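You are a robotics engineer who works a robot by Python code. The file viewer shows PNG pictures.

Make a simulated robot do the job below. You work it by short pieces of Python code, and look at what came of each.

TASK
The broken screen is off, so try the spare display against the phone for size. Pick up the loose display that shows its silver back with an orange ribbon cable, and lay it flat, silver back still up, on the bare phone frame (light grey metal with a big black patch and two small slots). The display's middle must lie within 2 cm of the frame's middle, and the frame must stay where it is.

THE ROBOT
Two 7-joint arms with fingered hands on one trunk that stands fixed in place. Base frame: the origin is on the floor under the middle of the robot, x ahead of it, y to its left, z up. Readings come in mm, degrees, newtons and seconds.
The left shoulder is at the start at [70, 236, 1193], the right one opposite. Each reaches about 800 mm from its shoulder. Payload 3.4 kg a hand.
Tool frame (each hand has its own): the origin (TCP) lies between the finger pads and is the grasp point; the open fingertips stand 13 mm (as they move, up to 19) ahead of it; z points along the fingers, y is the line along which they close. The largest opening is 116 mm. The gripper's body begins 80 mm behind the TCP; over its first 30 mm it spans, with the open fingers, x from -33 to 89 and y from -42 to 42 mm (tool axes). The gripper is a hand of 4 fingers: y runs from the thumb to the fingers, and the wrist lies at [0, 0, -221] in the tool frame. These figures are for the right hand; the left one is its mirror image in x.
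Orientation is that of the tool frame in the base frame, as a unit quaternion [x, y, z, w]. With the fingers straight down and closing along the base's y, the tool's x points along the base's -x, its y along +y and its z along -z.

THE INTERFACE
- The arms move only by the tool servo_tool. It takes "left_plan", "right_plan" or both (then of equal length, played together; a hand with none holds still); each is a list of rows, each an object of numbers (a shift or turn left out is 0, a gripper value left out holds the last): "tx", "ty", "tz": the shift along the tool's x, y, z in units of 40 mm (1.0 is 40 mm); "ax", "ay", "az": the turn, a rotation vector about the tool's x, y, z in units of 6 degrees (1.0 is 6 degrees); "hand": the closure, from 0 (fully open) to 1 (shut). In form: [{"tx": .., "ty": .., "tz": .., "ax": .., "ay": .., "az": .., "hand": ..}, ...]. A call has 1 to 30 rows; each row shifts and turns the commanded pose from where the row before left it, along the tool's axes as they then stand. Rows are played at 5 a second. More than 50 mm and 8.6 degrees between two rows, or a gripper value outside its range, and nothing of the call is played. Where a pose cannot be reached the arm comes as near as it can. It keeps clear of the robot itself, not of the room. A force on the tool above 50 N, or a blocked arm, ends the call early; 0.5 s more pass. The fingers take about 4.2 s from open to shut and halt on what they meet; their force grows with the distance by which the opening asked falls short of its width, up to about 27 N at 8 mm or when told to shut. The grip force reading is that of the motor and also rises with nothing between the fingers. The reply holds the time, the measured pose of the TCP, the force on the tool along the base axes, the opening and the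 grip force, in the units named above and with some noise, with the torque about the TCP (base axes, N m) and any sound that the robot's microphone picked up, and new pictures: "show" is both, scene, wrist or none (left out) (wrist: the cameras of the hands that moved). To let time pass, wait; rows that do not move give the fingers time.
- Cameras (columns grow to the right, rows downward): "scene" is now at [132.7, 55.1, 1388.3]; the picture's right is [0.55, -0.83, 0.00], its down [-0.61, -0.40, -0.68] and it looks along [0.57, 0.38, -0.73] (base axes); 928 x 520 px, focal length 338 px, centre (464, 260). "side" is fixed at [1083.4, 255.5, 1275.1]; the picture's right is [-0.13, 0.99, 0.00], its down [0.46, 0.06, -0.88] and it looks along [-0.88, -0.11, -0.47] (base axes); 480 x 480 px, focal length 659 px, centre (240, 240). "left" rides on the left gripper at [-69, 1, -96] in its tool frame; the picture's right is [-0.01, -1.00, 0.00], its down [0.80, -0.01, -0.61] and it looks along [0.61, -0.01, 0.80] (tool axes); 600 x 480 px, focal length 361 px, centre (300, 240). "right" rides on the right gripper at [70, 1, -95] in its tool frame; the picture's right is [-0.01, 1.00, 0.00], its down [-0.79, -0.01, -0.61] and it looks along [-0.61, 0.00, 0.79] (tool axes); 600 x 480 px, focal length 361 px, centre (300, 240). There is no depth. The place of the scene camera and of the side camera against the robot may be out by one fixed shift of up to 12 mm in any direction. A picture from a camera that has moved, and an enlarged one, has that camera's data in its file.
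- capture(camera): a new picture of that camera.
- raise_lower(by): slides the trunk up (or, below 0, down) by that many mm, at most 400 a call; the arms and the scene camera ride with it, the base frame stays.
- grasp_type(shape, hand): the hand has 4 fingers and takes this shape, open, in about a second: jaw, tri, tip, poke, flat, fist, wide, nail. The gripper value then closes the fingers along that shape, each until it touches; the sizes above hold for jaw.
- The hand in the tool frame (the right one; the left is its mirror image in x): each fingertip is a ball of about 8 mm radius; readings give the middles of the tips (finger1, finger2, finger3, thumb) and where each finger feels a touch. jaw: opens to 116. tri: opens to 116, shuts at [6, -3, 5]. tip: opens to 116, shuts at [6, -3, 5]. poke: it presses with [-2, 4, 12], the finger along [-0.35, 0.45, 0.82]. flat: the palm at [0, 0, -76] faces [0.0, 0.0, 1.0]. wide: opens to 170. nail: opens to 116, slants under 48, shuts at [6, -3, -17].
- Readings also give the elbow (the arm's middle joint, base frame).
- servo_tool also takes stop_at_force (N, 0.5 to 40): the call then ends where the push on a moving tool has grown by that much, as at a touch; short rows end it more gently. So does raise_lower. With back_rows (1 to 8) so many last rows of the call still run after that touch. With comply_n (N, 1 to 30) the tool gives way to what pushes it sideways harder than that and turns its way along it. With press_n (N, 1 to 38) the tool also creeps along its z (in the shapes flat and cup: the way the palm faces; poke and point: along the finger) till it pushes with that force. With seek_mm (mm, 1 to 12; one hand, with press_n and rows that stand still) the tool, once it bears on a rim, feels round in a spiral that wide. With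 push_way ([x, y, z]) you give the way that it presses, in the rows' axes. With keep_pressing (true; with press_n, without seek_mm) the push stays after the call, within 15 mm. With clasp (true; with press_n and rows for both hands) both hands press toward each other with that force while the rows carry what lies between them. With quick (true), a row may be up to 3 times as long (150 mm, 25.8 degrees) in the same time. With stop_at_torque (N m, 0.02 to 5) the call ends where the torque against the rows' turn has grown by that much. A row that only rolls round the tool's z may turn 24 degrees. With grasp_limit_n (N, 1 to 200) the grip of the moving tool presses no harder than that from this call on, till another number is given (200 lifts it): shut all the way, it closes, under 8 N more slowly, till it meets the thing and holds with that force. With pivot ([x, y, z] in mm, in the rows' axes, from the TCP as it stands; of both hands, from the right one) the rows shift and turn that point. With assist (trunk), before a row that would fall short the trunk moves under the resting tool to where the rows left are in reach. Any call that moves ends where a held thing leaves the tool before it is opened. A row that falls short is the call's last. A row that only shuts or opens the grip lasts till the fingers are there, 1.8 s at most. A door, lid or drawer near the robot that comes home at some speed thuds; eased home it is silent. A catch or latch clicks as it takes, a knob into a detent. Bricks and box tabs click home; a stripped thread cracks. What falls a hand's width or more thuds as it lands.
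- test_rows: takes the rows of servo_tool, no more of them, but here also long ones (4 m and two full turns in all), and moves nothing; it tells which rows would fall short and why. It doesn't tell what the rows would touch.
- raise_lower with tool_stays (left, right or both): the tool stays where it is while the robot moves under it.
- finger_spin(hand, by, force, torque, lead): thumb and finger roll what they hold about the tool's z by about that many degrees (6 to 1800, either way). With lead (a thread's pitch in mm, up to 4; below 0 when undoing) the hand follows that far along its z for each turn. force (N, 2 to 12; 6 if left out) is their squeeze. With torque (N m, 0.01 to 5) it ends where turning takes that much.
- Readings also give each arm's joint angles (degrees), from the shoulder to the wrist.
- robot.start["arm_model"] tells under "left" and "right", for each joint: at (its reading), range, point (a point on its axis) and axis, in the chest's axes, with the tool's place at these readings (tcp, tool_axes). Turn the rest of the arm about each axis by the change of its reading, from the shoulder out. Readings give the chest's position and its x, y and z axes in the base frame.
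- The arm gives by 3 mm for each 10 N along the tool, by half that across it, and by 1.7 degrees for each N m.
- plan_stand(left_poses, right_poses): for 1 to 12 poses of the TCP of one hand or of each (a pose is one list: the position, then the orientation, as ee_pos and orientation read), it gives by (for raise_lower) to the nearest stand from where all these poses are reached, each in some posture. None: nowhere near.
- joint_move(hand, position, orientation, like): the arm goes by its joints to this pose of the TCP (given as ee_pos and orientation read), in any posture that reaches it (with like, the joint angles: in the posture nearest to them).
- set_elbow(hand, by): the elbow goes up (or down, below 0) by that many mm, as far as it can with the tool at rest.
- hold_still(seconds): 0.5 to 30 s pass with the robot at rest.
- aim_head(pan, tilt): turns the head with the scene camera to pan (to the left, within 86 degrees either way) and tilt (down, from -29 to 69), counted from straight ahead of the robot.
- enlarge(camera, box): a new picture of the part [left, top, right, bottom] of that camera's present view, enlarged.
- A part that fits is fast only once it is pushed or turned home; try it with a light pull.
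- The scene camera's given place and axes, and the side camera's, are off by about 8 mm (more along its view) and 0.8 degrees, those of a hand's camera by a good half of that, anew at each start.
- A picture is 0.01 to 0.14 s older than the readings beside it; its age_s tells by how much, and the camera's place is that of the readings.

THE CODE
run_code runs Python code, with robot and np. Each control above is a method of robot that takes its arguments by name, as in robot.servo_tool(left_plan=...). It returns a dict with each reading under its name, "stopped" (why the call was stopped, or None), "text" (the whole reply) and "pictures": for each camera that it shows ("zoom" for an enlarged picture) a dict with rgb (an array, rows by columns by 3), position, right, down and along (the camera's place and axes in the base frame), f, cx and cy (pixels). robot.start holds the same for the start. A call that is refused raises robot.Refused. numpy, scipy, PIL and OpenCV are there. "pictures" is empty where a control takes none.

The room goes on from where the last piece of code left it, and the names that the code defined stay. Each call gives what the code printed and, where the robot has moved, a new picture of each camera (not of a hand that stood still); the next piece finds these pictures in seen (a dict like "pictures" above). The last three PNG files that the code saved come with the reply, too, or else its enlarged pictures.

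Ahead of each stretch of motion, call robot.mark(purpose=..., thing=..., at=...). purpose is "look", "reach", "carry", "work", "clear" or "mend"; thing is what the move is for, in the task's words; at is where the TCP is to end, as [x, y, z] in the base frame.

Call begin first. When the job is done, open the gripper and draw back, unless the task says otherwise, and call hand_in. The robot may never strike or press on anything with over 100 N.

Request:
begin()

```text
The code runs in /workdir/runs/start0.
time_s: 0.0
left_ee_pos: [315.8, 355.4, 1056.0]
left_orientation: [0.001, 1.0, 0.0, -0.001]
left_force: [-1.3, 0.2, -0.2]
left_torque: [-0.01, 0.01, 0.0]
left_width: 115.7
left_gripper_force: 0.1
left_shape: jaw
left_fingertips: [[-19.2, 67.0, 5.1], [18.5, 66.0, 4.8], [19.0, -65.6, 4.9], [-19.3, -66.9, 5.3]]
left_joint angles: [36.2, 109.0, -23.7, 133.3, -69.5, 89.4, -56.4]
left_elbow: [43.8, 499.8, 1273.2]
right_ee_pos: [569.4, 12.5, 1033.3]
right_orientation: [0.0, 1.0, -0.001, -0.001]
right_force: [-0.2, -0.9, 0.6]
right_torque: [0.02, 0.01, -0.01]
right_width: 115.8
right_gripper_force: 0.1
right_shape: jaw
right_fingertips: [[18.8, 66.3, 5.4], [-18.6, 65.5, 5.1], [-19.6, -66.4, 4.5], [18.9, -66.7, 5.1]]
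right_joint angles: [94.1, -3.7, -82.4, 43.1, -92.6, 97.9, 136.9]
right_elbow: [340.1, -189.7, 1213.7]
trunk travel left (down, up): [-700.0, 240.0]
chest position: [2.8, 1.6, 1192.0]
chest axes: [[1.0, 0.0004, -0.0024], [-0.0004, 1.0, -0.0016], [0.0024, 0.0016, 1.0]]
head pan, tilt: [33.6, 46.6]
at 0 s; pictures: scene, right, left, side
```

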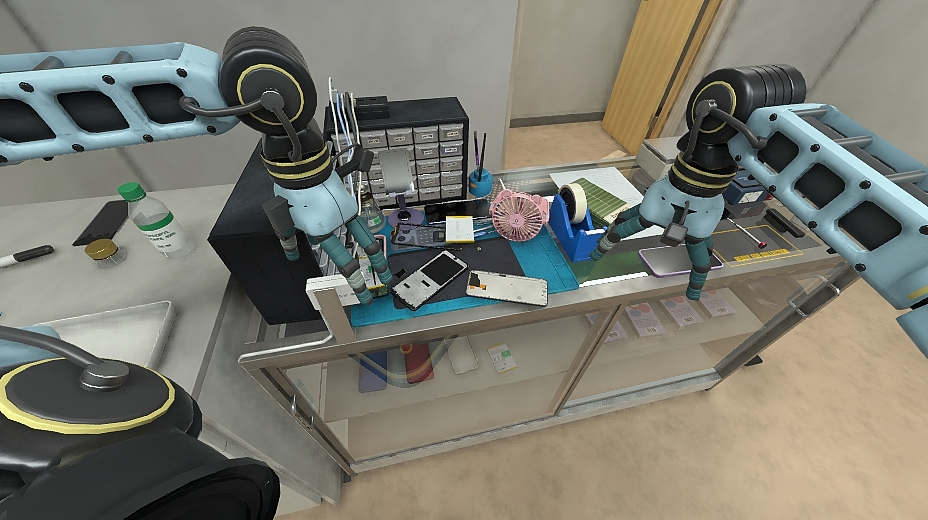

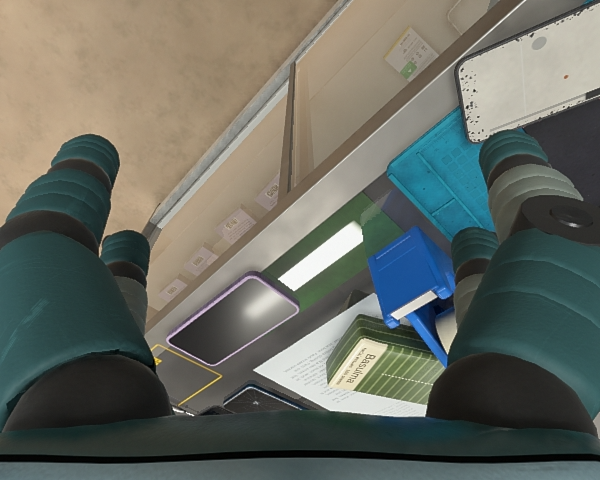

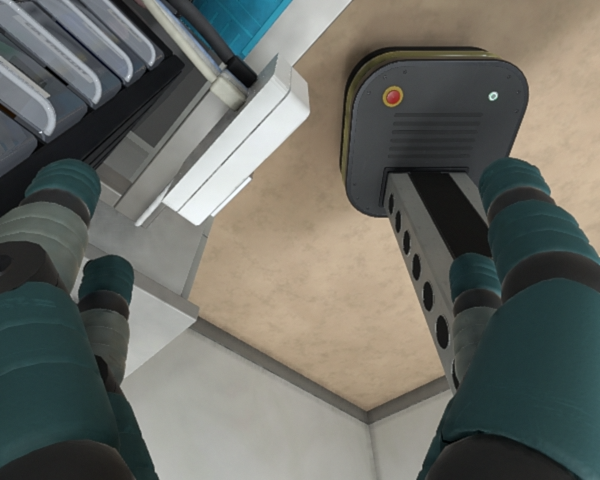

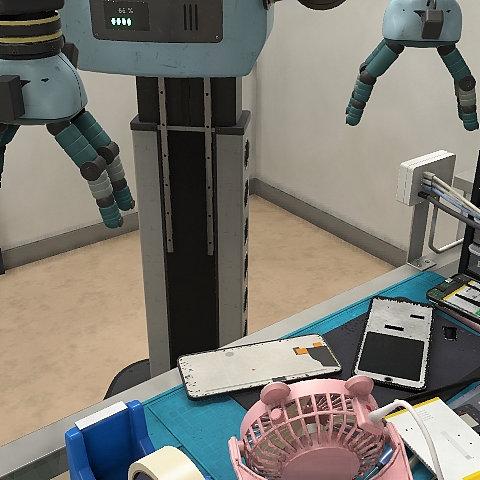

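```python
from PIL import Image
import json
print(robot.start.keys())
for k,v in robot.start['pictures'].items():
    print(k,{a:b for a,b in v.items() if a!='rgb'})
r1=robot.enlarge(camera='scene',box=[380,220,570,330])
r2=robot.enlarge(camera='side',box=[160,270,480,430])
for n,r in (('a',r1),('b',r2)):
    z=r['pictures']['zoom']
    print({a:b for a,b in z.items() if a!='rgb'}, z['rgb'].shape)
    Image.fromarray(z['rgb']).save(n+'.png')
print(r2['text'])
print(robot.start['arm_model'])
```

```text
dict_keys(['stopped', 'text', 'time_s', 'left_ee_pos', 'left_orientation', 'left_force', 'left_torque', 'left_width', 'left_gripper_force', 'left_shape', 'left_fingertips', 'left_joint angles', 'left_elbow', 'right_ee_pos', 'right_orientation', 'right_force', 'right_torque', 'right_width', 'right_gripper_force', 'right_shape', 'right_fingertips', 'right_joint angles', 'right_elbow', 'trunk travel left (down, up)', 'chest position', 'chest axes', 'head pan, tilt', 'pictures', 'arm_model'])
scene {'position': array([ 132.7,   55.1, 1388.3]), 'right': array([ 0.5539, -0.8326,  0.    ]), 'down': array([-0.6071, -0.4039, -0.6844]), 'along': array([ 0.5698,  0.3791, -0.7291]), 'f': 338.0, 'cx': 464.0, 'cy': 260.0, 'age_s': 0.131}
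right {'position': array([ 498.2,   12.4, 1128.8]), 'right': array([ 6.8e-03,  1.0e+00, -4.0e-04]), 'down': array([ 0.7957, -0.0051,  0.6056]), 'along': array([ 0.6056, -0.0044, -0.7957]), 'f': 361.0, 'cx': 300.0, 'cy': 240.0, 'age_s': 0.122}
left {'position': array([ 384.6,  356.1, 1151. ]), 'right': array([ 9.5e-03, -1.0e+00,  2.0e-04]), 'down': array([-0.7943, -0.0075,  0.6074]), 'along': array([-0.6073, -0.0059, -0.7944]), 'f': 361.0, 'cx': 300.0, 'cy': 240.0, 'age_s': 0.141}
side {'position': array([1083.4,  255.5, 1275.1]), 'right': array([-0.1301,  0.9915,  0.    ]), 'down': array([ 0.4645,  0.0609, -0.8835]), 'along': array([-0.876 , -0.1149, -0.4685]), 'f': 659.4, 'cx': 240.0, 'cy': 240.0, 'age_s': 0.128}
{'position': array([ 132.7,   55.1, 1388.3]), 'right': array([ 0.5539, -0.8326,  0.    ]), 'down': array([-0.6071, -0.4039, -0.6844]), 'along': array([ 0.5698,  0.3791, -0.7291]), 'f': 1597.9, 'cx': 412.0, 'cy': 189.1, 'age_s': 0.131} (520, 928, 3)
{'position': array([1083.4,  255.5, 1275.1]), 'right': array([-0.1301,  0.9915,  0.    ]), 'down': array([ 0.4645,  0.0609, -0.8835]), 'along': array([-0.876 , -0.1149, -0.4685]), 'f': 989.1, 'cx': 120.0, 'cy': 120.0, 'age_s': 0.128} (480, 480, 3)
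1.50 times; it has an f, cx and cy of its own
{'left': {'at': [36.16, 109.03, -23.69, 133.26, -69.46, 89.37, -56.44], 'range': [[-66.0, 170.0], [-23.0, 147.0], [-147.0, 147.0], [2.0, 144.0], [-164.0, 164.0], [-115.0, 115.0], [-172.0, 172.0]], 'point': [[67.1, 167.3, 0.5], [67.1, 234.2, 0.6], [51.3, 311.7, 22.3], [41.9, 496.4, 79.7], [137.8, 465.0, 89.0], [309.8, 351.0, 87.1], [310.0, 351.1, 32.1]], 'axis': [[0.0, -1.0, -0.0016], [0.8059, -0.0009, 0.592], [0.193, -0.9449, -0.2643], [0.1887, 0.3001, -0.9351], [-0.8335, 0.5524, 0.009], [0.5524, 0.8336, 0.0038], [-0.0037, -0.0021, 1.0]], 'slides': [False, False, False, False, False, False, False], 'tcp': [310.6, 351.5, -134.3], 'tool_axes': [[-1.0, -0.0005, -0.0037], [-0.0005, 1.0, 0.0021], [0.0037, 0.0021, -1.0]]}, 'right': {'at': [94.05, -3.71, -82.44, 43.1, -92.61, 97.86, 136.87], 'range': [[-66.0, 170.0], [-23.0, 147.0], [-147.0, 147.0], [2.0, 144.0], [-164.0, 164.0], [-115.0, 115.0], [-172.0, 172.0]], 'point': [[67.1, -171.1, 0.0], [67.1, -238.0, -0.1], [148.8, -232.7, 5.9], [337.2, -191.9, 23.5], [423.9, -141.2, 35.9], [563.5, 8.0, 65.0], [563.7, 8.2, 10.0]], 'axis': [[0.0, -1.0, -0.0016], [0.073, 0.0016, -0.9973], [0.9952, 0.0647, 0.073], [-0.0639, -0.1328, 0.9891], [0.6764, 0.723, 0.1408], [-0.7301, 0.6833, -0.0014], [0.0038, 0.002, -1.0]], 'slides': [False, False, False, False, False, False, False], 'tcp': [564.4, 8.5, -156.4], 'tool_axes': [[-1.0, -0.0005, -0.0038], [-0.0005, 1.0, 0.002], [0.0038, 0.002, -1.0]]}}
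at 0 s; pictures: a.png, b.png
```

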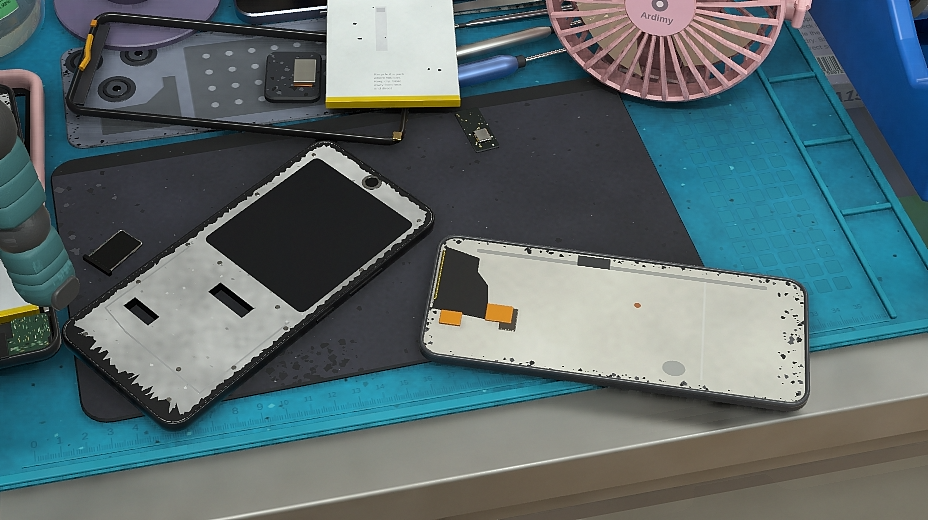

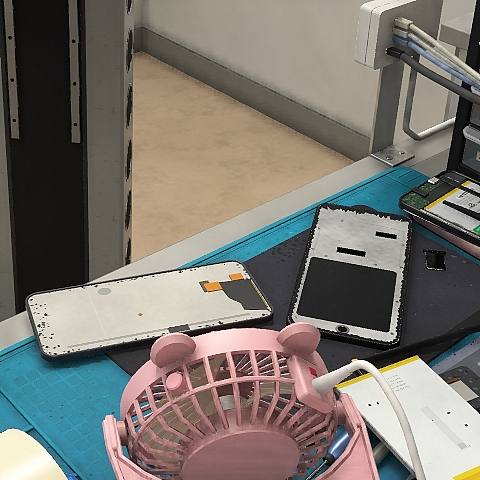

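```python
Z={}
def zoom(n,cam,box):
    r=robot.enlarge(camera=cam,box=box)
    z=r['pictures']['zoom']; Z[n]=z
    Image.fromarray(z['rgb']).save(n+'.png')
    print(n,z['rgb'].shape,z['f'],z['cx'],z['cy'])
    return z
Z['a']=r1['pictures']['zoom'];Z['b']=r2['pictures']['zoom']
zoom('sd','side',[170,280,350,460])
zoom('sf','side',[335,280,465,410])
zoom('rd','right',[420,0,600,144])
```

```text
sd (480, 480, 3) 1758.4 186.7 -106.7
sf (480, 480, 3) 2434.7 -350.8 -147.7
rd (480, 600, 3) 1203.4 -400.0 800.0
at 0 s; pictures: sd.png, sf.png, rd.png
```

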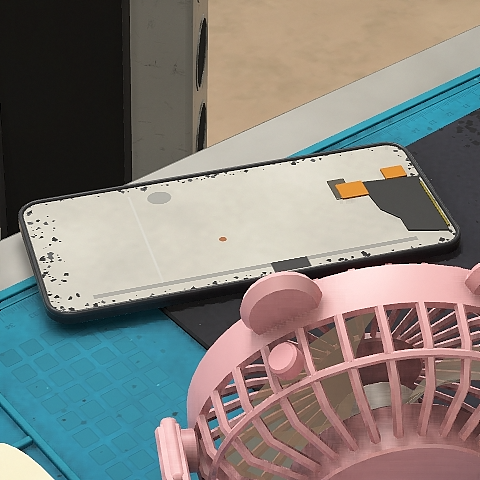

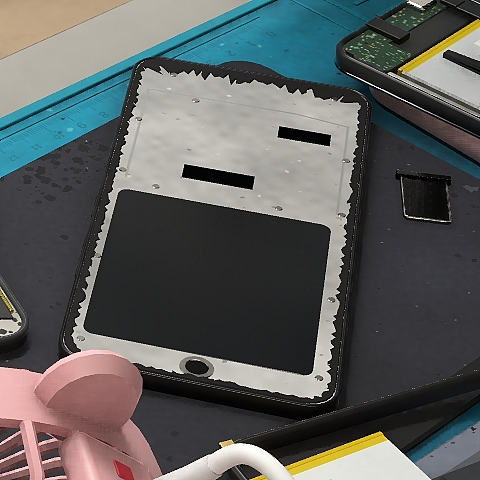

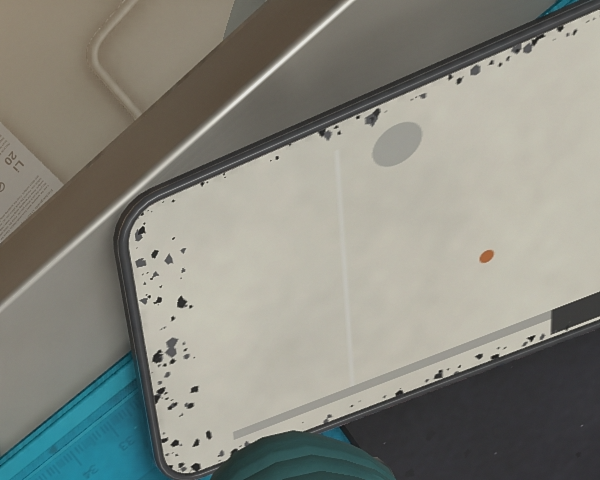

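```python
np.set_printoptions(precision=1,suppress=True)
def ray(z,u,v):
    d=z['along']+z['right']*(u-z['cx'])/z['f']+z['down']*(v-z['cy'])/z['f']
    return np.array(z['position'],float),d/np.linalg.norm(d)
def tri(obs):
    A=np.zeros((3,3));b=np.zeros(3);rs=[]
    for n,u,v in obs:
        o,d=ray(Z[n],u,v);M=np.eye(3)-np.outer(d,d);A+=M;b+=M@o;rs.append((o,M))
    p=np.linalg.solve(A,b)
    return p,np.array([np.linalg.norm(M@(p-o)) for o,M in rs])
def onz(n,u,v,h):
    o,d=ray(Z[n] if isinstance(n,str) else n,u,v);return o+d*(h-o[2])/d[2]
def proj(z,p):
    q=np.array(p,float)-z['position'];w=q@z['along']
    return np.array([z['cx']+z['f']*(q@z['right'])/w,z['cy']+z['f']*(q@z['down'])/w])
F={'dot':[('a',637,305.5),('sd',222.7,239),('rd',486.5,256.5)],
'grey':[('a',674,368.5),('sd',159,198),('rd',397.5,144)],
'or1':[('a',500,313),('sd',352,189.5)],
'or2':[('a',451,318),('sd',393.5,172)],
'slot1':[('a',142,311),('sf',304,136.5)],
'slot2':[('a',231,300.5),('sf',218,177)],
'cam':[('a',372,182.5),('sf',196.5,367)]}
for k,o in F.items():
    print(k,*tri(o))
    if len(o)==3:
        for i in range(3): print('   ',[x[0] for j,x in enumerate(o) if j!=i],*tri([x for j,x in enumerate(o) if j!=i]))
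```

```text
dot [559.1 208.1 846.1] [10.7  7.7  5.7]
    ['sd', 'rd'] [563.6 201.7 851.8] [0.9 0.9]
    ['a', 'rd'] [570.5 223.4 822.5] [0.6 0.6]
    ['a', 'sd'] [554.  208.4 845.8] [8.5 8.5]
grey [537.5 179.9 845.8] [9.8 7.1 5.2]
    ['sd', 'rd'] [541.9 174.3 851.5] [0.8 0.8]
    ['a', 'rd'] [546.4 192.2 824.4] [1. 1.]
    ['a', 'sd'] [532.8 180.1 845.7] [7.8 7.8]
or1 [516.4 255.6 846.2] [8.4 8.4]
or2 [502.2 271.6 846. ] [8.5 8.5]
slot1 [430.7 384.4 844.9] [9.3 9.3]
slot2 [456.9 356.1 845. ] [9.2 9.2]
cam [548.6 344.2 845.9] [9.7 9.7]
at 0 s; pictures: none, as the robot has not moved
```

```python
for h in (846,852):
    print('h',h)
    for n,pts in (('a',[(439,235),(810,279),(809,408),(417,353)]),('sd',[(15,204),(404,139),(465,243),(48,319)]),('a',[(324,138),(439,213),(176,429),(58,328)]),('sf',[(135,54),(373,90),(340,408),(57,355)])):
        P=np.array([onz(n,u,v,h) for u,v in pts]);print(n,P[:,:2].tolist().__repr__()[:0],P[:,:2].round(0).tolist(),'mid',P.mean(0),'len',np.array([np.linalg.norm(P[i]-P[(i+1)%4]) for i in range(4)]),'ang',np.array([np.degrees(np.arctan2(*(P[(i+1)%4]-P[i])[[1,0]])) for i in range(4)]))
zoom('c','scene',[330,170,660,355])
zoom('s1','side',[40,120,160,240])
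zoom('s2','side',[330,10,480,160])
```

```text
h 846
a  [[540.0, 311.0], [609.0, 160.0], [544.0, 132.0], [478.0, 282.0]] mid [542.6 221.5 846. ] len [165.8  70.4 164.1  67.7] ang [ -65.4 -156.4  113.7   25. ]
sd  [[547.0, 117.0], [484.0, 267.0], [548.0, 292.0], [610.0, 143.0]] mid [547.  204.9 846. ] len [162.4  68.4 160.7  68.1] ang [ 112.8   20.9  -67.3 -157.7]
a  [[561.0, 391.0], [551.0, 318.0], [391.0, 343.0], [404.0, 419.0]] mid [476.8 367.7 846. ] len [ 73.2 161.3  76.6 159.7] ang [-98.1 171.3  80.6 -10. ]
sf  [[399.0, 325.0], [411.0, 399.0], [567.0, 371.0], [555.0, 298.0]] mid [483.  348.2 846. ] len [ 74.9 158.3  74.4 157.8] ang [ 81.1 -10.3 -99.3 169.9]
h 852
a  [[535.0, 308.0], [603.0, 159.0], [540.0, 131.0], [474.0, 280.0]] mid [538.1 219.7 852. ] len [163.9  69.6 162.3  66.9] ang [ -65.4 -156.4  113.7   25. ]
sd  [[554.0, 119.0], [492.0, 267.0], [555.0, 291.0], [616.0, 145.0]] mid [554.5 205.6 852. ] len [160.2  67.5 158.4  67.2] ang [ 112.8   20.9  -67.3 -157.7]
a  [[556.0, 387.0], [546.0, 316.0], [389.0, 340.0], [401.0, 414.0]] mid [473.  364.2 852. ] len [ 72.4 159.5  75.8 157.9] ang [-98.1 171.3  80.6 -10. ]
sf  [[409.0, 324.0], [420.0, 397.0], [574.0, 369.0], [562.0, 297.0]] mid [491.4 346.9 852. ] len [ 73.9 156.1  73.4 155.6] ang [ 81.1 -10.3 -99.3 169.9]
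c (520, 928, 3) 950.1 376.9 253.0
s1 (480, 480, 3) 2637.6 800.0 480.0
s2 (480, 480, 3) 2110.1 -288.0 736.0
at 0 s; pictures: c.png, s1.png, s2.png
```

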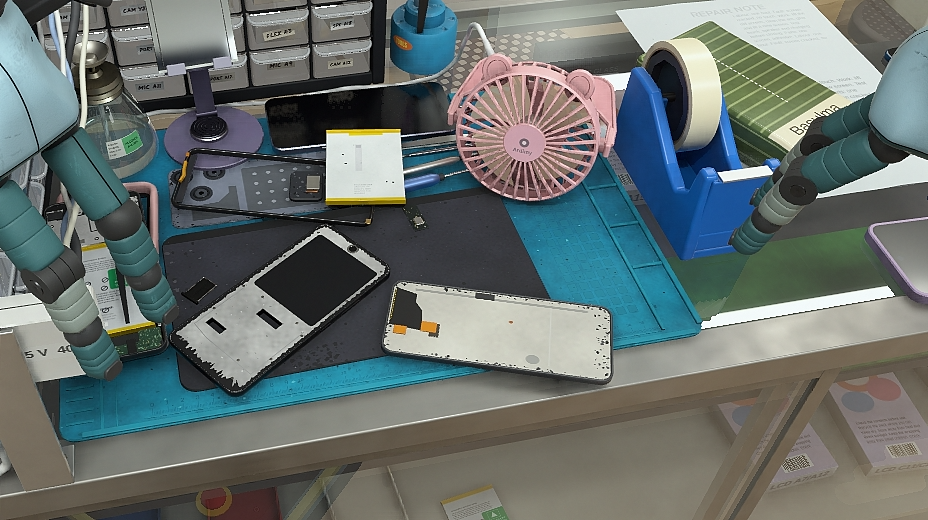

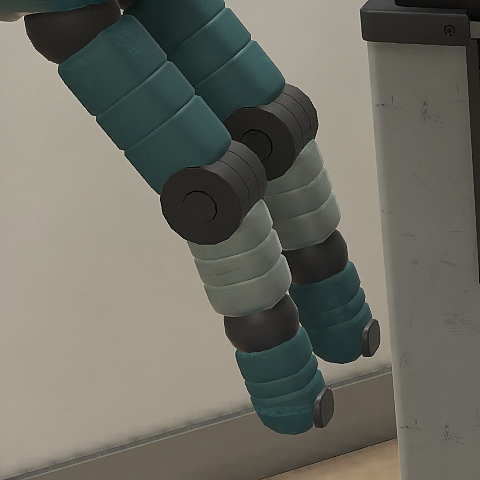

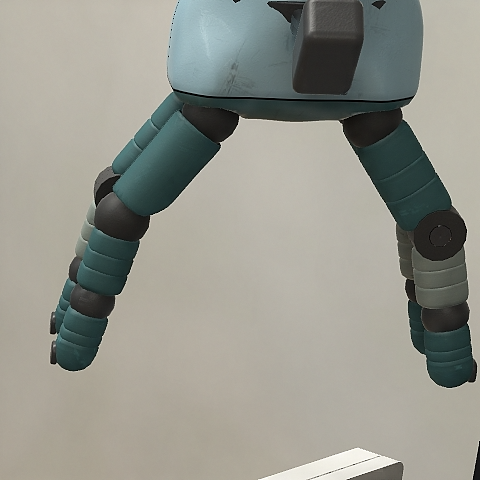

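```python
from scipy.spatial.transform import Rotation as Rot
S=robot.start
for k in S['pictures']: Z[k+'0']=S['pictures'][k]
for h in ('left','right'):
    R=Rot.from_quat(S[h+'_orientation']);p=np.array(S[h+'_ee_pos'])
    for t in S[h+'_fingertips']:
        w=p+R.apply(t)
        print(h,w,'side',proj(Z['s2' if h=='left' else 's1'],w),'scene c',proj(Z['c'],w),'own',proj(Z[h+'0'],w))
zoom('w1','side',[370,130,480,240])
zoom('w2','scene',[270,240,430,330])
zoom('w3','scene',[455,262,560,321])
```

```text
left [ 335.1  422.4 1050.9] side [460.  339.5] scene c [  9.3 176.5] own [ 79.3 167.2]
left [ 297.4  421.4 1051.2] side [439.  307.6] scene c [-47.6 218.7] own [118.7 262.3]
left [ 296.7  289.8 1051.1] side [ 76.3 294.1] scene c [144.8 333.8] own [477.4 266.3]
left [ 335.   288.5 1050.7] side [ 74.5 325.3] scene c [203.2 282.6] own [519.8 171.2]
right [ 550.6   78.8 1027.8] side [336.7 306. ] scene c [771.4 222.2] own [515.7 176. ]
right [ 588.   78. 1028.] side [283.9 375.2] scene c [794.2 183. ] own [478.1 267.1]
right [ 589.   -53.9 1028.9] side [-295.   340.1] scene c [1055.8  278.7] own [124.1 272.4]
right [ 550.5  -54.2 1028.4] side [-214.7  273.4] scene c [1044.2  329.3] own [ 86.3 179.1]
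w1 (480, 480, 3) 2877.4 -567.3 480.0
w2 (520, 928, 3) 1953.0 1122.7 115.6
w3 (520, 928, 3) 2979.1 80.6 -17.6
at 0 s; pictures: w1.png, w2.png, w3.png
```

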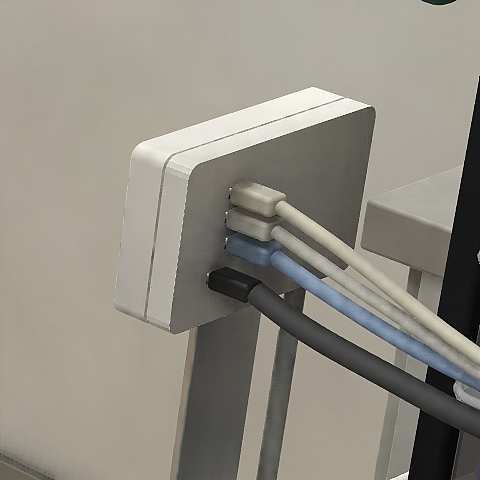

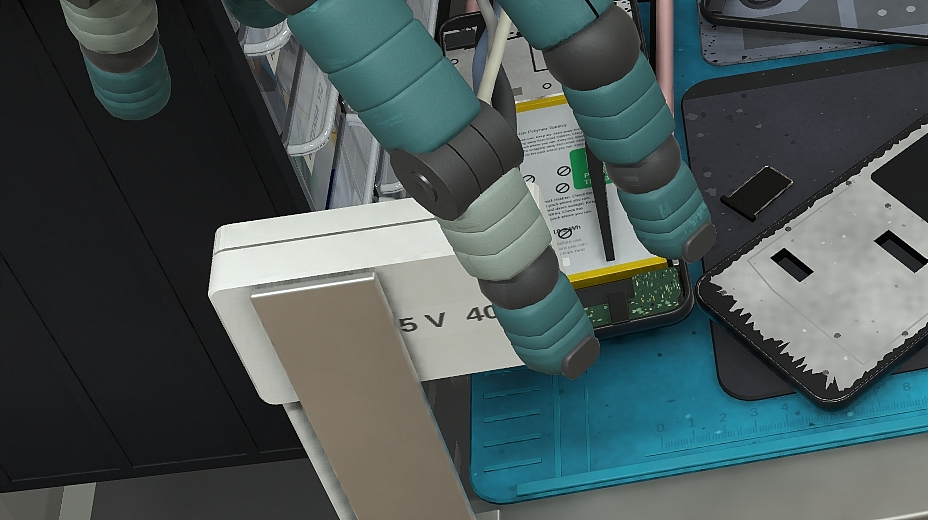

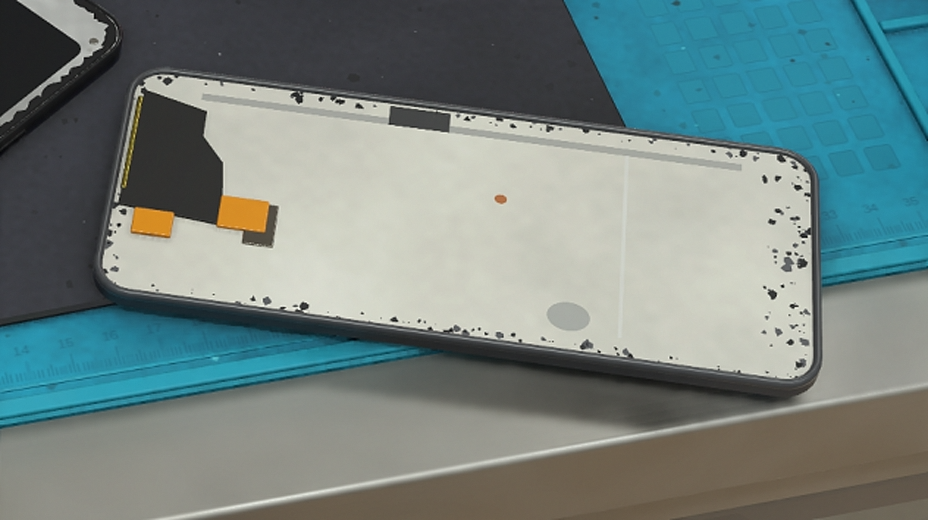

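```python
from scipy.optimize import least_squares
camof={'a':'scene','c':'scene','w2':'scene','w3':'scene','scene0':'scene','b':'side','sd':'side','sf':'side','s1':'side','s2':'side','w1':'side','side0':'side','rd':'right','right0':'right','left0':'left'}
known=[([335.1,422.4,1050.9],[('s2',449,366),('w2',131,85)]),([335,288.5,1050.7],[('s2',76,350),('w2',672,225)]),([296.7,289.8,1051.1],[('w2',555,337)]),
([588,78,1028],[('s1',287,400)]),([550.6,78.8,1027.8],[('s1',339,331),('c',746,238)])]
F['dot'].append(('w3',500.5,199));F['grey'].append(('w3',569,316.5))
cams=['scene','side','right','left']
def corr(n,x):
    z=dict(Z[n]);i=cams.index(camof[n]);c=x[6*i:6*i+6]
    B=np.array([z['right'],z['down'],z['along']]).T
    B2=B@Rot.from_rotvec(np.radians(c[3:])).as_matrix()
    z['position']=z['position']+B@c[:3];z['right'],z['down'],z['along']=B2.T
    return z
def fit():
    keys=list(F)
    x0=np.concatenate([np.zeros(24)]+[tri(F[k])[0] for k in keys])
    def res(x):
        r=[]
        for i,c in enumerate(cams):
            s=(8,0.6) if i<2 else (3,0.35)
            r+=list(x[6*i:6*i+3]/s[0])+list(x[6*i+3:6*i+6]/s[1])
        def e(p,n,u,v,s):
            o,d=ray(corr(n,x),u,v);q=np.array(p)-o;return list((q-d*(q@d))/s)
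        for p,obs in known:
            for o in obs: r+=e(p,*o,1.5)
        for j,k in enumerate(keys):
            for o in F[k]: r+=e(x[24+3*j:27+3*j],*o,0.5)
        return np.array(r)
    s=least_squares(res,x0);print('cost',s.cost)
    for i,c in enumerate(cams):print(c,s.x[6*i:6*i+6])
    for j,k in enumerate(keys):print(k,s.x[24+3*j:27+3*j])
    for n in camof: Z[n+'*']=corr(n,s.x)
    return s.x
X=fit()
print('box corner near', tri([('w1*',190,168),('left0*',277,54)]))
print('box corner far', tri([('w1*',375,108),('left0*',163,203),('w2*',217,228)]))
print('fan ear L',tri([('c*',497,65),('b*',299,335)]),'R',tri([('c*',580,80),('b*',173,347)]))
print('sim',tri([('a*',114,252),('sf*',425,196)]))
```

```text
cost 162.26102982484772
scene [-2.8 -0.9 35.8  1.5  2.9  2.3]
side [-8.5  2.2  0.6  0.8  0.7  0. ]
right [ 2.7  6.3  0.5 -0.4  0.1  0.4]
left [-0. -0. -0.  0. -0.  0.]
dot [569.6 200.5 865.3]
grey [547.9 174.2 864.7]
or1 [536.4 246.5 867.1]
or2 [523.8 262.1 867.5]
slot1 [462.2 370.  869.9]
slot2 [485.6 342.9 869. ]
cam [573.1 329.3 868.6]
box corner near (array([ 357.7,  362.7, 1002.5]), array([1.7, 1.7]))
box corner far (array([ 308.4,  414.1, 1010. ]), array([5.7, 9.4, 6.3]))
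fan ear L (array([705.8, 286.8, 967.2]), array([2.1, 2.1])) R (array([720.2, 227.8, 966.1]), array([2.1, 2.1]))
sim (array([484.4, 401.7, 866.8]), array([0.1, 0.1]))
at 0 s; pictures: none, as the robot has not moved
```

```python
known[0]=([335.1,422.4,1050.9],[('s2',449,366)]);known.append(([297.4,421.4,1051.2],[('w2',131,85)]))
X=fit()
print('box corner near', tri([('w1*',190,168),('left0*',277,54)]))
print('box corner far', tri([('w1*',375,108),('left0*',163,203),('w2*',217,228)]))
print('fan ear L',tri([('c*',497,65),('b*',299,335)]),'R',tri([('c*',580,80),('b*',173,347)]))
print('sim',tri([('a*',114,252),('sf*',425,196)]))
def quad(n,pts,h):
    P=np.array([onz(n,u,v,h) for u,v in pts]);print(n,P[:,:2].round(0).tolist(),'mid',P.mean(0),'len',np.array([np.linalg.norm(P[i]-P[(i+1)%4]) for i in range(4)]),'ang',np.array([np.degrees(np.arctan2(*(P[(i+1)%4]-P[i])[[1,0]])) for i in range(4)]));return P
h=X[26]
for n,pts in (('a*',[(439,235),(810,279),(809,408),(417,353)]),('sd*',[(15,204),(404,139),(465,243),(48,319)]),('a*',[(324,138),(439,213),(176,429),(58,328)]),('sf*',[(135,54),(373,90),(340,408),(57,355)])): quad(n,pts,h)
```

```text
cost 9.001807297187424
scene [  9.  -10.   15.2  -0.1   1.1   0.3]
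side [ 0.5 -2.6 -6.3  0.3  0.  -0.3]
right [ 1.7  2.3 -0.4 -0.1  0.1  0.1]
left [-0.  0.  0.  0.  0. -0.]
dot [564.5 202.4 858.6]
grey [543.2 174.8 858.7]
or1 [528.6 248.8 859.5]
or2 [515.1 264.6 859.6]
slot1 [447.6 374.8 859.5]
slot2 [472.6 347.2 859.2]
cam [562.  335.3 859.3]
box corner near (array([ 357.8,  363. , 1002.7]), array([1.4, 1.4]))
box corner far (array([ 295.7,  419.1, 1001.7]), array([1.9, 3.3, 1.9]))
fan ear L (array([697.8, 295.1, 962.3]), array([0.6, 0.6])) R (array([715.2, 235. , 962.4]), array([1., 1.]))
sim (array([468.6, 408.3, 855.6]), array([0., 0.]))
a* [[552.0, 294.0], [618.0, 147.0], [555.0, 121.0], [493.0, 267.0]] mid [554.6 207.1 858.6] len [160.8  68.3 159.1  65.5] ang [ -65.8 -157.3  113.2   24.1]
sd* [[555.0, 120.0], [491.0, 268.0], [554.0, 293.0], [617.0, 146.0]] mid [554.1 206.8 858.6] len [161.2  68.2 159.3  67.7] ang [ 113.3   20.9  -66.8 -157.6]
a* [[574.0, 370.0], [563.0, 301.0], [409.0, 326.0], [422.0, 399.0]] mid [492.1 348.9 858.6] len [ 70.4 156.4  73.6 154.7] ang [-98.7 170.5  79.9 -10.7]
sf* [[406.0, 326.0], [417.0, 399.0], [573.0, 371.0], [561.0, 299.0]] mid [489.1 348.7 858.6] len [ 74.4 158.6  73.7 158. ] ang [ 81.5 -10.2 -98.9 170.1]
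at 0 s; pictures: none, as the robot has not moved
```

```python
def Rdown(yang):
    a=np.radians(yang);y=np.array([np.cos(a),np.sin(a),0]);z=np.array([0,0,-1.]);return Rot.from_matrix(np.array([np.cross(y,z),y,z]).T)
def rows_from(p,R,poses):
    rows=[];p=np.array(p,float)
    for q,Q,hd in poses:
        t=R.inv().apply(np.array(q)-p)/40;a=np.degrees((R.inv()*Q).as_rotvec())/6
        r=dict(zip(('tx','ty','tz','ax','ay','az'),map(float,list(t)+list(a))))
        if hd is not None:r['hand']=float(hd)
        rows.append(r);p=np.array(q,float);R=Q
    return rows
def pose(r): return np.array(r['left_ee_pos'],float),Rot.from_quat(r['left_orientation'])
def slerp(A,B,s): return A*Rot.from_rotvec((A.inv()*B).as_rotvec()*s)
def bez(P,s):
    P=[np.array(x,float) for x in P]
    while len(P)>1:P=[a*(1-s)+b*s for a,b in zip(P,P[1:])]
    return P[0]
sm=lambda t:t*t*(3-2*t)
p0,R0=pose(S)
G=np.array([554,207,960.]);RG=Rdown(23.3)
N=16
poses=[(bez([p0,[450,272,1062],[554,207,1060],G],sm(i/N)),slerp(R0,RG,sm(i/N)),0.2*i/N) for i in range(1,N+1)]
for q,Q,hd in poses: print(q,q+Q.apply([19,66,13]),q+Q.apply([-19,66,13]))
rows1=rows_from(p0,R0,poses)
rest=[([554,207,870],RG,None),([554,207,920],RG,None),([490,349,920],Rdown(80),None),([490,349,876],Rdown(80),None),([490,349,1000],Rdown(80),None)]
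print(robot.test_rows(left_plan=rows_from(p0,R0,poses+rest))['text'])
```

```text
[ 320.3  352.6 1056.2] [ 302.3  418.9 1043.2] [ 340.3  418.3 1043.2]
[ 332.9  344.8 1056.7] [ 317.4  411.7 1043.8] [ 355.3  409.7 1043.7]
[ 352.1  332.8 1057.4] [ 340.4  400.5 1044.4] [ 378.2  396.4 1044.3]
[ 376.2  317.8 1057.9] [ 369.6  386.2 1044.9] [ 406.9  379.3 1044.8]
[ 403.4  300.9 1057.8] [ 402.8  369.6 1044.8] [ 439.4  359.4 1044.7]
[ 431.8  283.2 1056.4] [ 437.9  351.6 1043.5] [ 473.3  337.9 1043.4]
[ 459.6  265.9 1053.3] [ 472.8  333.3 1040.3] [ 506.6  315.9 1040.3]
[ 485.2  249.9 1047.8] [ 505.7  315.5 1034.7] [ 537.4  294.6 1034.7]
[ 507.3  236.1 1039.4] [ 534.8  299.1 1026.4] [ 564.1  274.9 1026.4]
[ 525.1  225.  1028.3] [ 559.   284.8 1015.3] [ 585.6  257.6 1015.3]
[ 538.1  216.9 1014.9] [ 577.7  273.  1001.9] [ 601.5  243.4 1001.9]
[ 546.7  211.6 1000. ] [591. 264. 987.] [612.1 232.4 987. ]
[551.4 208.6 985.3] [599.5 257.6 972.2] [618.2 224.5 972.2]
[553.4 207.4 972.4] [604.3 253.5 959.4] [621.  219.4 959.4]
[554.  207.  963.3] [606.5 251.3 950.3] [622.  216.6 950.3]
[554. 207. 960.] [607.1 250.6 947. ] [622.1 215.7 947. ]
every row is in reach
left fingertips at the last pose, as now bent (base frame): [[519.0, 410.0, 996.0], [481.0, 416.0, 996.0], [459.0, 286.0, 996.0], [496.0, 280.0, 996.0]]
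at 0 s; pictures: scene, side
```

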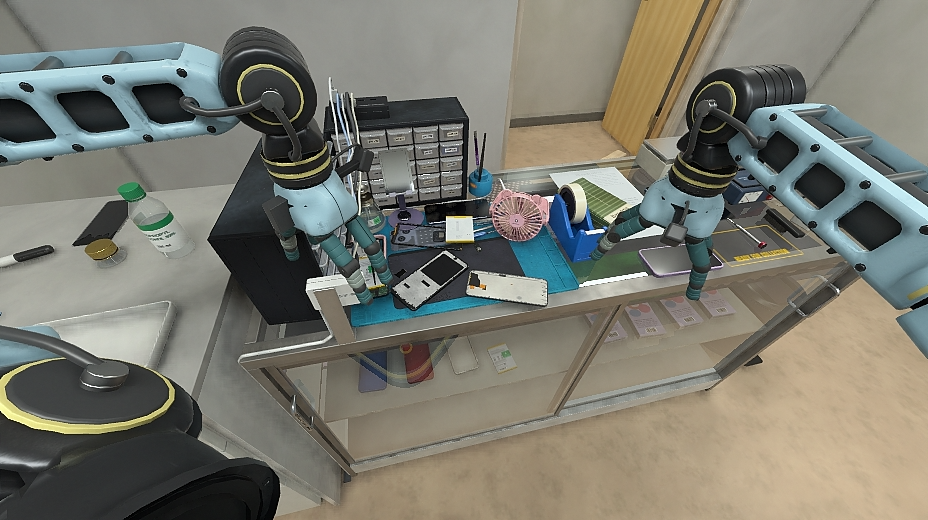

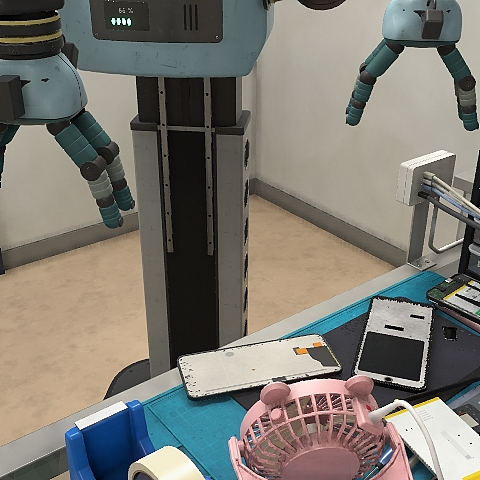

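```python
robot.mark(purpose='reach',thing='loose display with silver back and orange ribbon cable',at=[554,207,870])
r=robot.servo_tool(left_plan=rows1,show='both')
print(r['text'])
Z['L1']=r['pictures']['left'];rA=r
```

```text
time_s: 4.0
left_ee_pos: [555.2, 206.4, 959.4]
left_orientation: [0.548, 0.837, 0.0, -0.001]
left_force: [-0.7, 0.0, -0.5]
left_torque: [0.01, 0.01, 0.01]
left_width: 93.7
left_gripper_force: 0.0
left_shape: jaw
left_fingertips: [[-19.5, 54.2, 4.9], [19.3, 53.8, 5.4], [18.7, -53.7, 4.7], [-19.4, -55.1, 5.0]]
left_joint angles: [79.8, 37.3, -76.3, 79.2, -99.5, 95.7, -116.0]
left_elbow: [301.0, 380.1, 1159.6]
right_ee_pos: [570.2, 11.7, 1032.9]
right_orientation: [0.0, 1.0, -0.001, -0.001]
right_force: [0.3, -0.1, 0.5]
right_torque: [-0.02, 0.0, 0.03]
right_width: 115.8
right_gripper_force: 0.1
right_shape: jaw
right_fingertips: [[18.8, 66.3, 5.4], [-18.6, 65.5, 5.1], [-19.6, -66.4, 4.5], [18.9, -66.7, 5.1]]
right_joint angles: [94.2, -3.7, -82.4, 43.4, -92.6, 98.0, 137.1]
right_elbow: [340.1, -189.7, 1213.7]
left joints allow a turn about the tool's z of: [50.0, -290.0]
trunk travel left (down, up): [-700.0, 240.0]
chest position: [4.4, 0.8, 1192.4]
chest axes: [[1.0, 0.0, -0.0036], [0.0, 1.0, -0.001], [0.0036, 0.001, 1.0]]
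head pan, tilt: [33.6, 46.6]
at 4 s; pictures: scene, left, side
```

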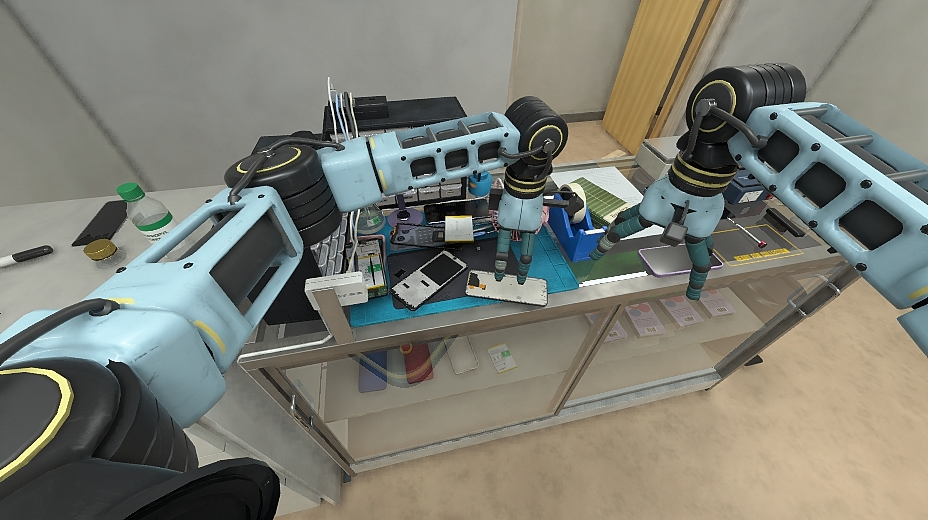

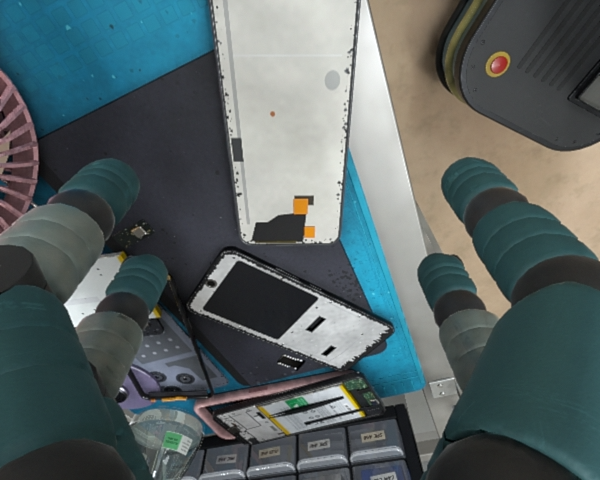

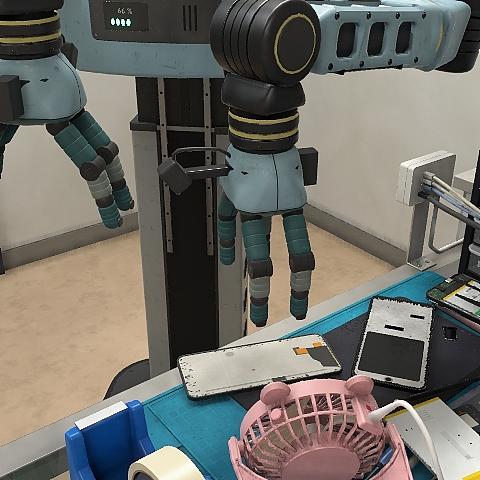

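```python
zoom('L1d','left',[130,0,450,256])
zoom('L1f','left',[180,220,405,400])
zoom('s3','side',[200,220,330,350])
p,R=pose(rA)
for t in rA['left_fingertips']:
    w=p+R.apply(t);print(w,proj(Z['L1'],w),proj(Z['s3'],w))
```

```text
L1d (480, 600, 3) 676.9 318.8 450.0
L1f (480, 600, 3) 962.7 320.0 53.3
s3 (480, 480, 3) 2434.7 147.7 73.8
[612.7 210.2 954.4] [114.7 166.1] [217.7 339.3]
[596.8 245.6 954. ] [148.1 262.5] [373.1 314.3]
[498.5 202.1 954.8] [440.7 264.6] [231.9 103.1]
[512.4 166.6 954.4] [475.8 169.5] [ 96.6 120.6]
at 4 s; pictures: L1d.png, L1f.png, s3.png
```

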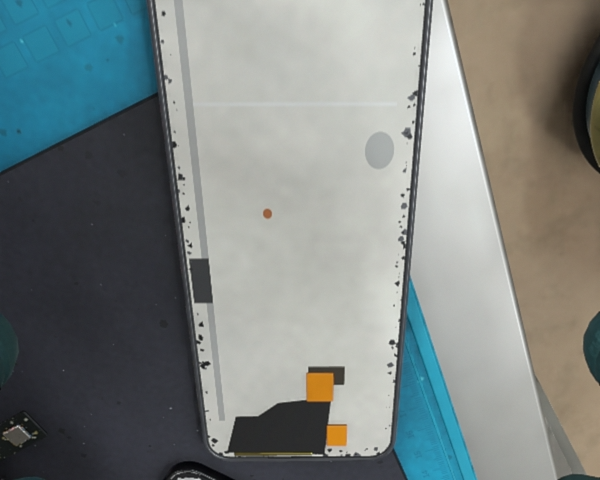

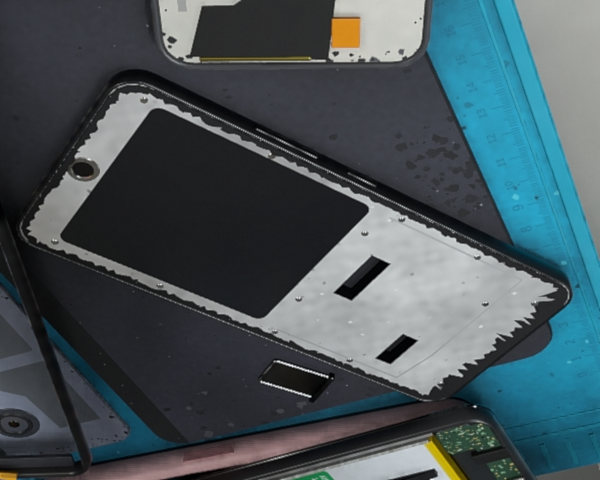

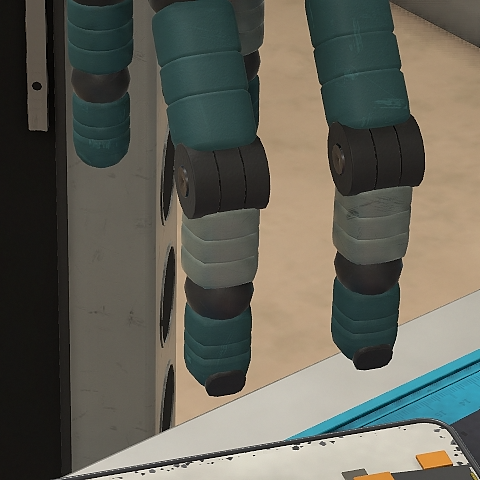

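```python
camof.update({'L1':'left','L1d':'left','L1f':'left','s3':'side'})
W=[p+R.apply(t) for t in ([-19,54.5,5],[19,54.5,5],[19,-54.5,5],[-19,-54.5,5])]
known+= [(W[0],[('L1',109,186),('s3',216,366)]),(W[1],[('L1',144,276),('s3',366,340)]),(W[2],[('L1',441,276)]),(W[3],[('L1',472,185),('s3',101,140)])]
for k,o in {'dot':('L1d',267.3,213.5),'grey':('L1d',379.5,150),'or1':('L1d',320,387),'or2':('L1f',346,32),'slot1':('L1f',396.5,349),'slot2':('L1f',362,278),'cam':('L1f',83,169)}.items(): F[k].append(o)
def fit():
    keys=list(F)
    x0=np.concatenate([np.zeros(24)]+[tri(F[k])[0] for k in keys])
    def res(x):
        r=[]
        for i,c in enumerate(cams):
            s=(9,0.6) if i<2 else (4,0.35)
            r+=list(x[6*i:6*i+3]/s[0])+list(x[6*i+3:6*i+6]/s[1])
        C={n:corr(n,x) for n in camof}
        def e(p,n,u,v,s):
            o,d=ray(C[n],u,v);q=np.array(p)-o;return list((q-d*(q@d))/s)
        for p,obs in known:
            for o in obs: r+=e(p,*o,1.2)
        for j,k in enumerate(keys):
            for o in F[k]: r+=e(x[24+3*j:27+3*j],*o,0.5)
        return np.array(r)
    s=least_squares(res,x0);print('cost',s.cost)
    for i,c in enumerate(cams):print(c,s.x[6*i:6*i+6])
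    for j,k in enumerate(keys):print(k,s.x[24+3*j:27+3*j])
    for n in camof: Z[n+'*']=corr(n,s.x)
    return s.x
known+=[([550.6,78.8,1027.8],[('right0',511,157)]),([588,78,1028],[('right0',476,249)]),([589,-53.9,1028.9],[('right0',125,252)]),([550.5,-54.2,1028.4],[('right0',88,162)])]
X=fit()
h=X[26]
for n,pts in (('a*',[(439,235),(810,279),(809,408),(417,353)]),('sd*',[(15,204),(404,139),(465,243),(48,319)]),('L1d*',[(147,0),(433,0),(393,459),(205,459)]),('a*',[(324,138),(439,213),(176,429),(58,328)]),('sf*',[(135,54),(373,90),(340,408),(57,355)]),('L1f*',[(123,70),(578,289),(437,405),(12,238)])): quad(n,pts,h)
print('mat corner/edges')
print('chip',tri([('a*',483,136),('L1d*',18,434)]))
print('sim',tri([('a*',114,252),('sf*',425,196),('L1f*',297,379)]))
```

```text
cost 18.371268715257262
scene [ 6.2 -6.3 15.6  0.4  1.4  0.1]
side [ 1.7 -5.6 -9.5  0.  -0.1 -0.4]
right [ 0.1  6.1 -1.7 -0.2  0.2  0.2]
left [ 1.7 -4.4  0.9 -0.1 -0.1  0.5]
dot [568.  202.9 859.7]
grey [546.5 175.2 859.5]
or1 [531.7 249.2 860.5]
or2 [518.2 264.9 860.5]
slot1 [450.1 374.9 860.4]
slot2 [475.3 347.5 860.2]
cam [565.2 335.7 860.8]
a* [[556.0, 294.0], [622.0, 147.0], [558.0, 121.0], [495.0, 267.0]] mid [557.8 207.4 859.7] len [161.1  69.1 159.2  66.1] ang [ -65.7 -157.5  113.3   24.1]
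sd* [[558.0, 121.0], [494.0, 269.0], [557.0, 293.0], [620.0, 147.0]] mid [557.3 207.2 859.7] len [161.2  67.8 159.5  67.3] ang [ 113.4   21.2  -66.7 -157.4]
L1d* [[612.0, 168.0], [550.0, 140.0], [495.0, 267.0], [557.0, 294.0]] mid [553.7 217.2 859.7] len [ 67.5 138.   67.7 137.8] ang [-156.4  113.5   23.4  -66.5]
a* [[578.0, 371.0], [567.0, 301.0], [411.0, 326.0], [425.0, 399.0]] mid [495.1 349.2 859.7] len [ 70.6 157.4  73.5 155.6] ang [-98.8 170.8  79.8 -10.3]
sf* [[409.0, 326.0], [420.0, 399.0], [575.0, 372.0], [564.0, 299.0]] mid [492.1 349.  859.7] len [ 74.4 157.6  73.8 157. ] ang [ 81.8 -10.  -98.6 170.2]
L1f* [[565.0, 299.0], [411.0, 326.0], [422.0, 399.0], [577.0, 372.0]] mid [493.8 349.1 859.7] len [156.3  73.7 157.2  74.5] ang [169.8  81.7  -9.9 -99.1]
mat corner/edges
chip (array([620.8, 310.4, 858.3]), array([0.1, 0.1]))
sim (array([471.3, 408.4, 856.7]), array([0.1, 0.2, 0.2]))
at 4 s; pictures: none, as the robot has not moved
```

```python
p,R=pose(rA)
RG=Rdown(23.4);G=np.array([557.5,207.3,882])
N=7
poses=[(p+(G-p)*sm(i/N),slerp(R,RG,sm(i/N)),0.2+0.09*min(1,i/3)) for i in range(1,N+1)]
robot.mark(purpose='reach',thing='loose display with silver back and orange ribbon cable',at=[557.5,207.3,868])
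r=robot.servo_tool(left_plan=rows_from(p,R,poses),show='both');rB=r
def brief(r): print({k:r[k] for k in r if k.startswith('left_') or k in('stopped','time_s')}); print([l for l in r['text'].split('\n') if not l.startswith(('left_','right_','chest','head','trunk','time'))])
brief(r)
Z['L2']=r['pictures']['left'];camof['L2']='left';Z['L2*']=corr('L2',X)
for j,k in enumerate(F):print(k,proj(Z['L2*'],X[24+3*j:27+3*j]))
zoom('s4','side',[170,260,350,440]);zoom('c4','scene',[440,245,580,323])
```

```text
{'stopped': None, 'time_s': 6.7, 'left_ee_pos': [555.5, 206.7, 882.1], 'left_orientation': [0.548, 0.837, 0.0, -0.001], 'left_force': [-0.3, 0.2, -0.1], 'left_torque': [-0.03, 0.03, -0.03], 'left_width': 81.4, 'left_gripper_force': 0.0, 'left_shape': 'jaw', 'left_fingertips': [[-18.6, 49.0, 4.8], [18.8, 49.6, 4.8], [19.8, -50.0, 5.0], [-18.7, -48.9, 3.8]], 'left_joint angles': [73.1, 36.1, -79.4, 76.0, -103.4, 87.1, -117.5], 'left_elbow': [299.9, 374.9, 1128.3]}
["left joints allow a turn about the tool's z of: [50.0, -310.0]"]
dot [266.7 183.4]
grey [356.3 138. ]
or1 [306.1 295.6]
or2 [318.1 323.9]
slot1 [338.8 442.1]
slot2 [323.6 417.2]
cam [189.2 378.2]
s4 (480, 480, 3) 1758.4 186.7 -53.3
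c4 (520, 928, 3) 2240.6 159.1 100.9
at 7 s; pictures: scene, left, side, s4.png, c4.png
```

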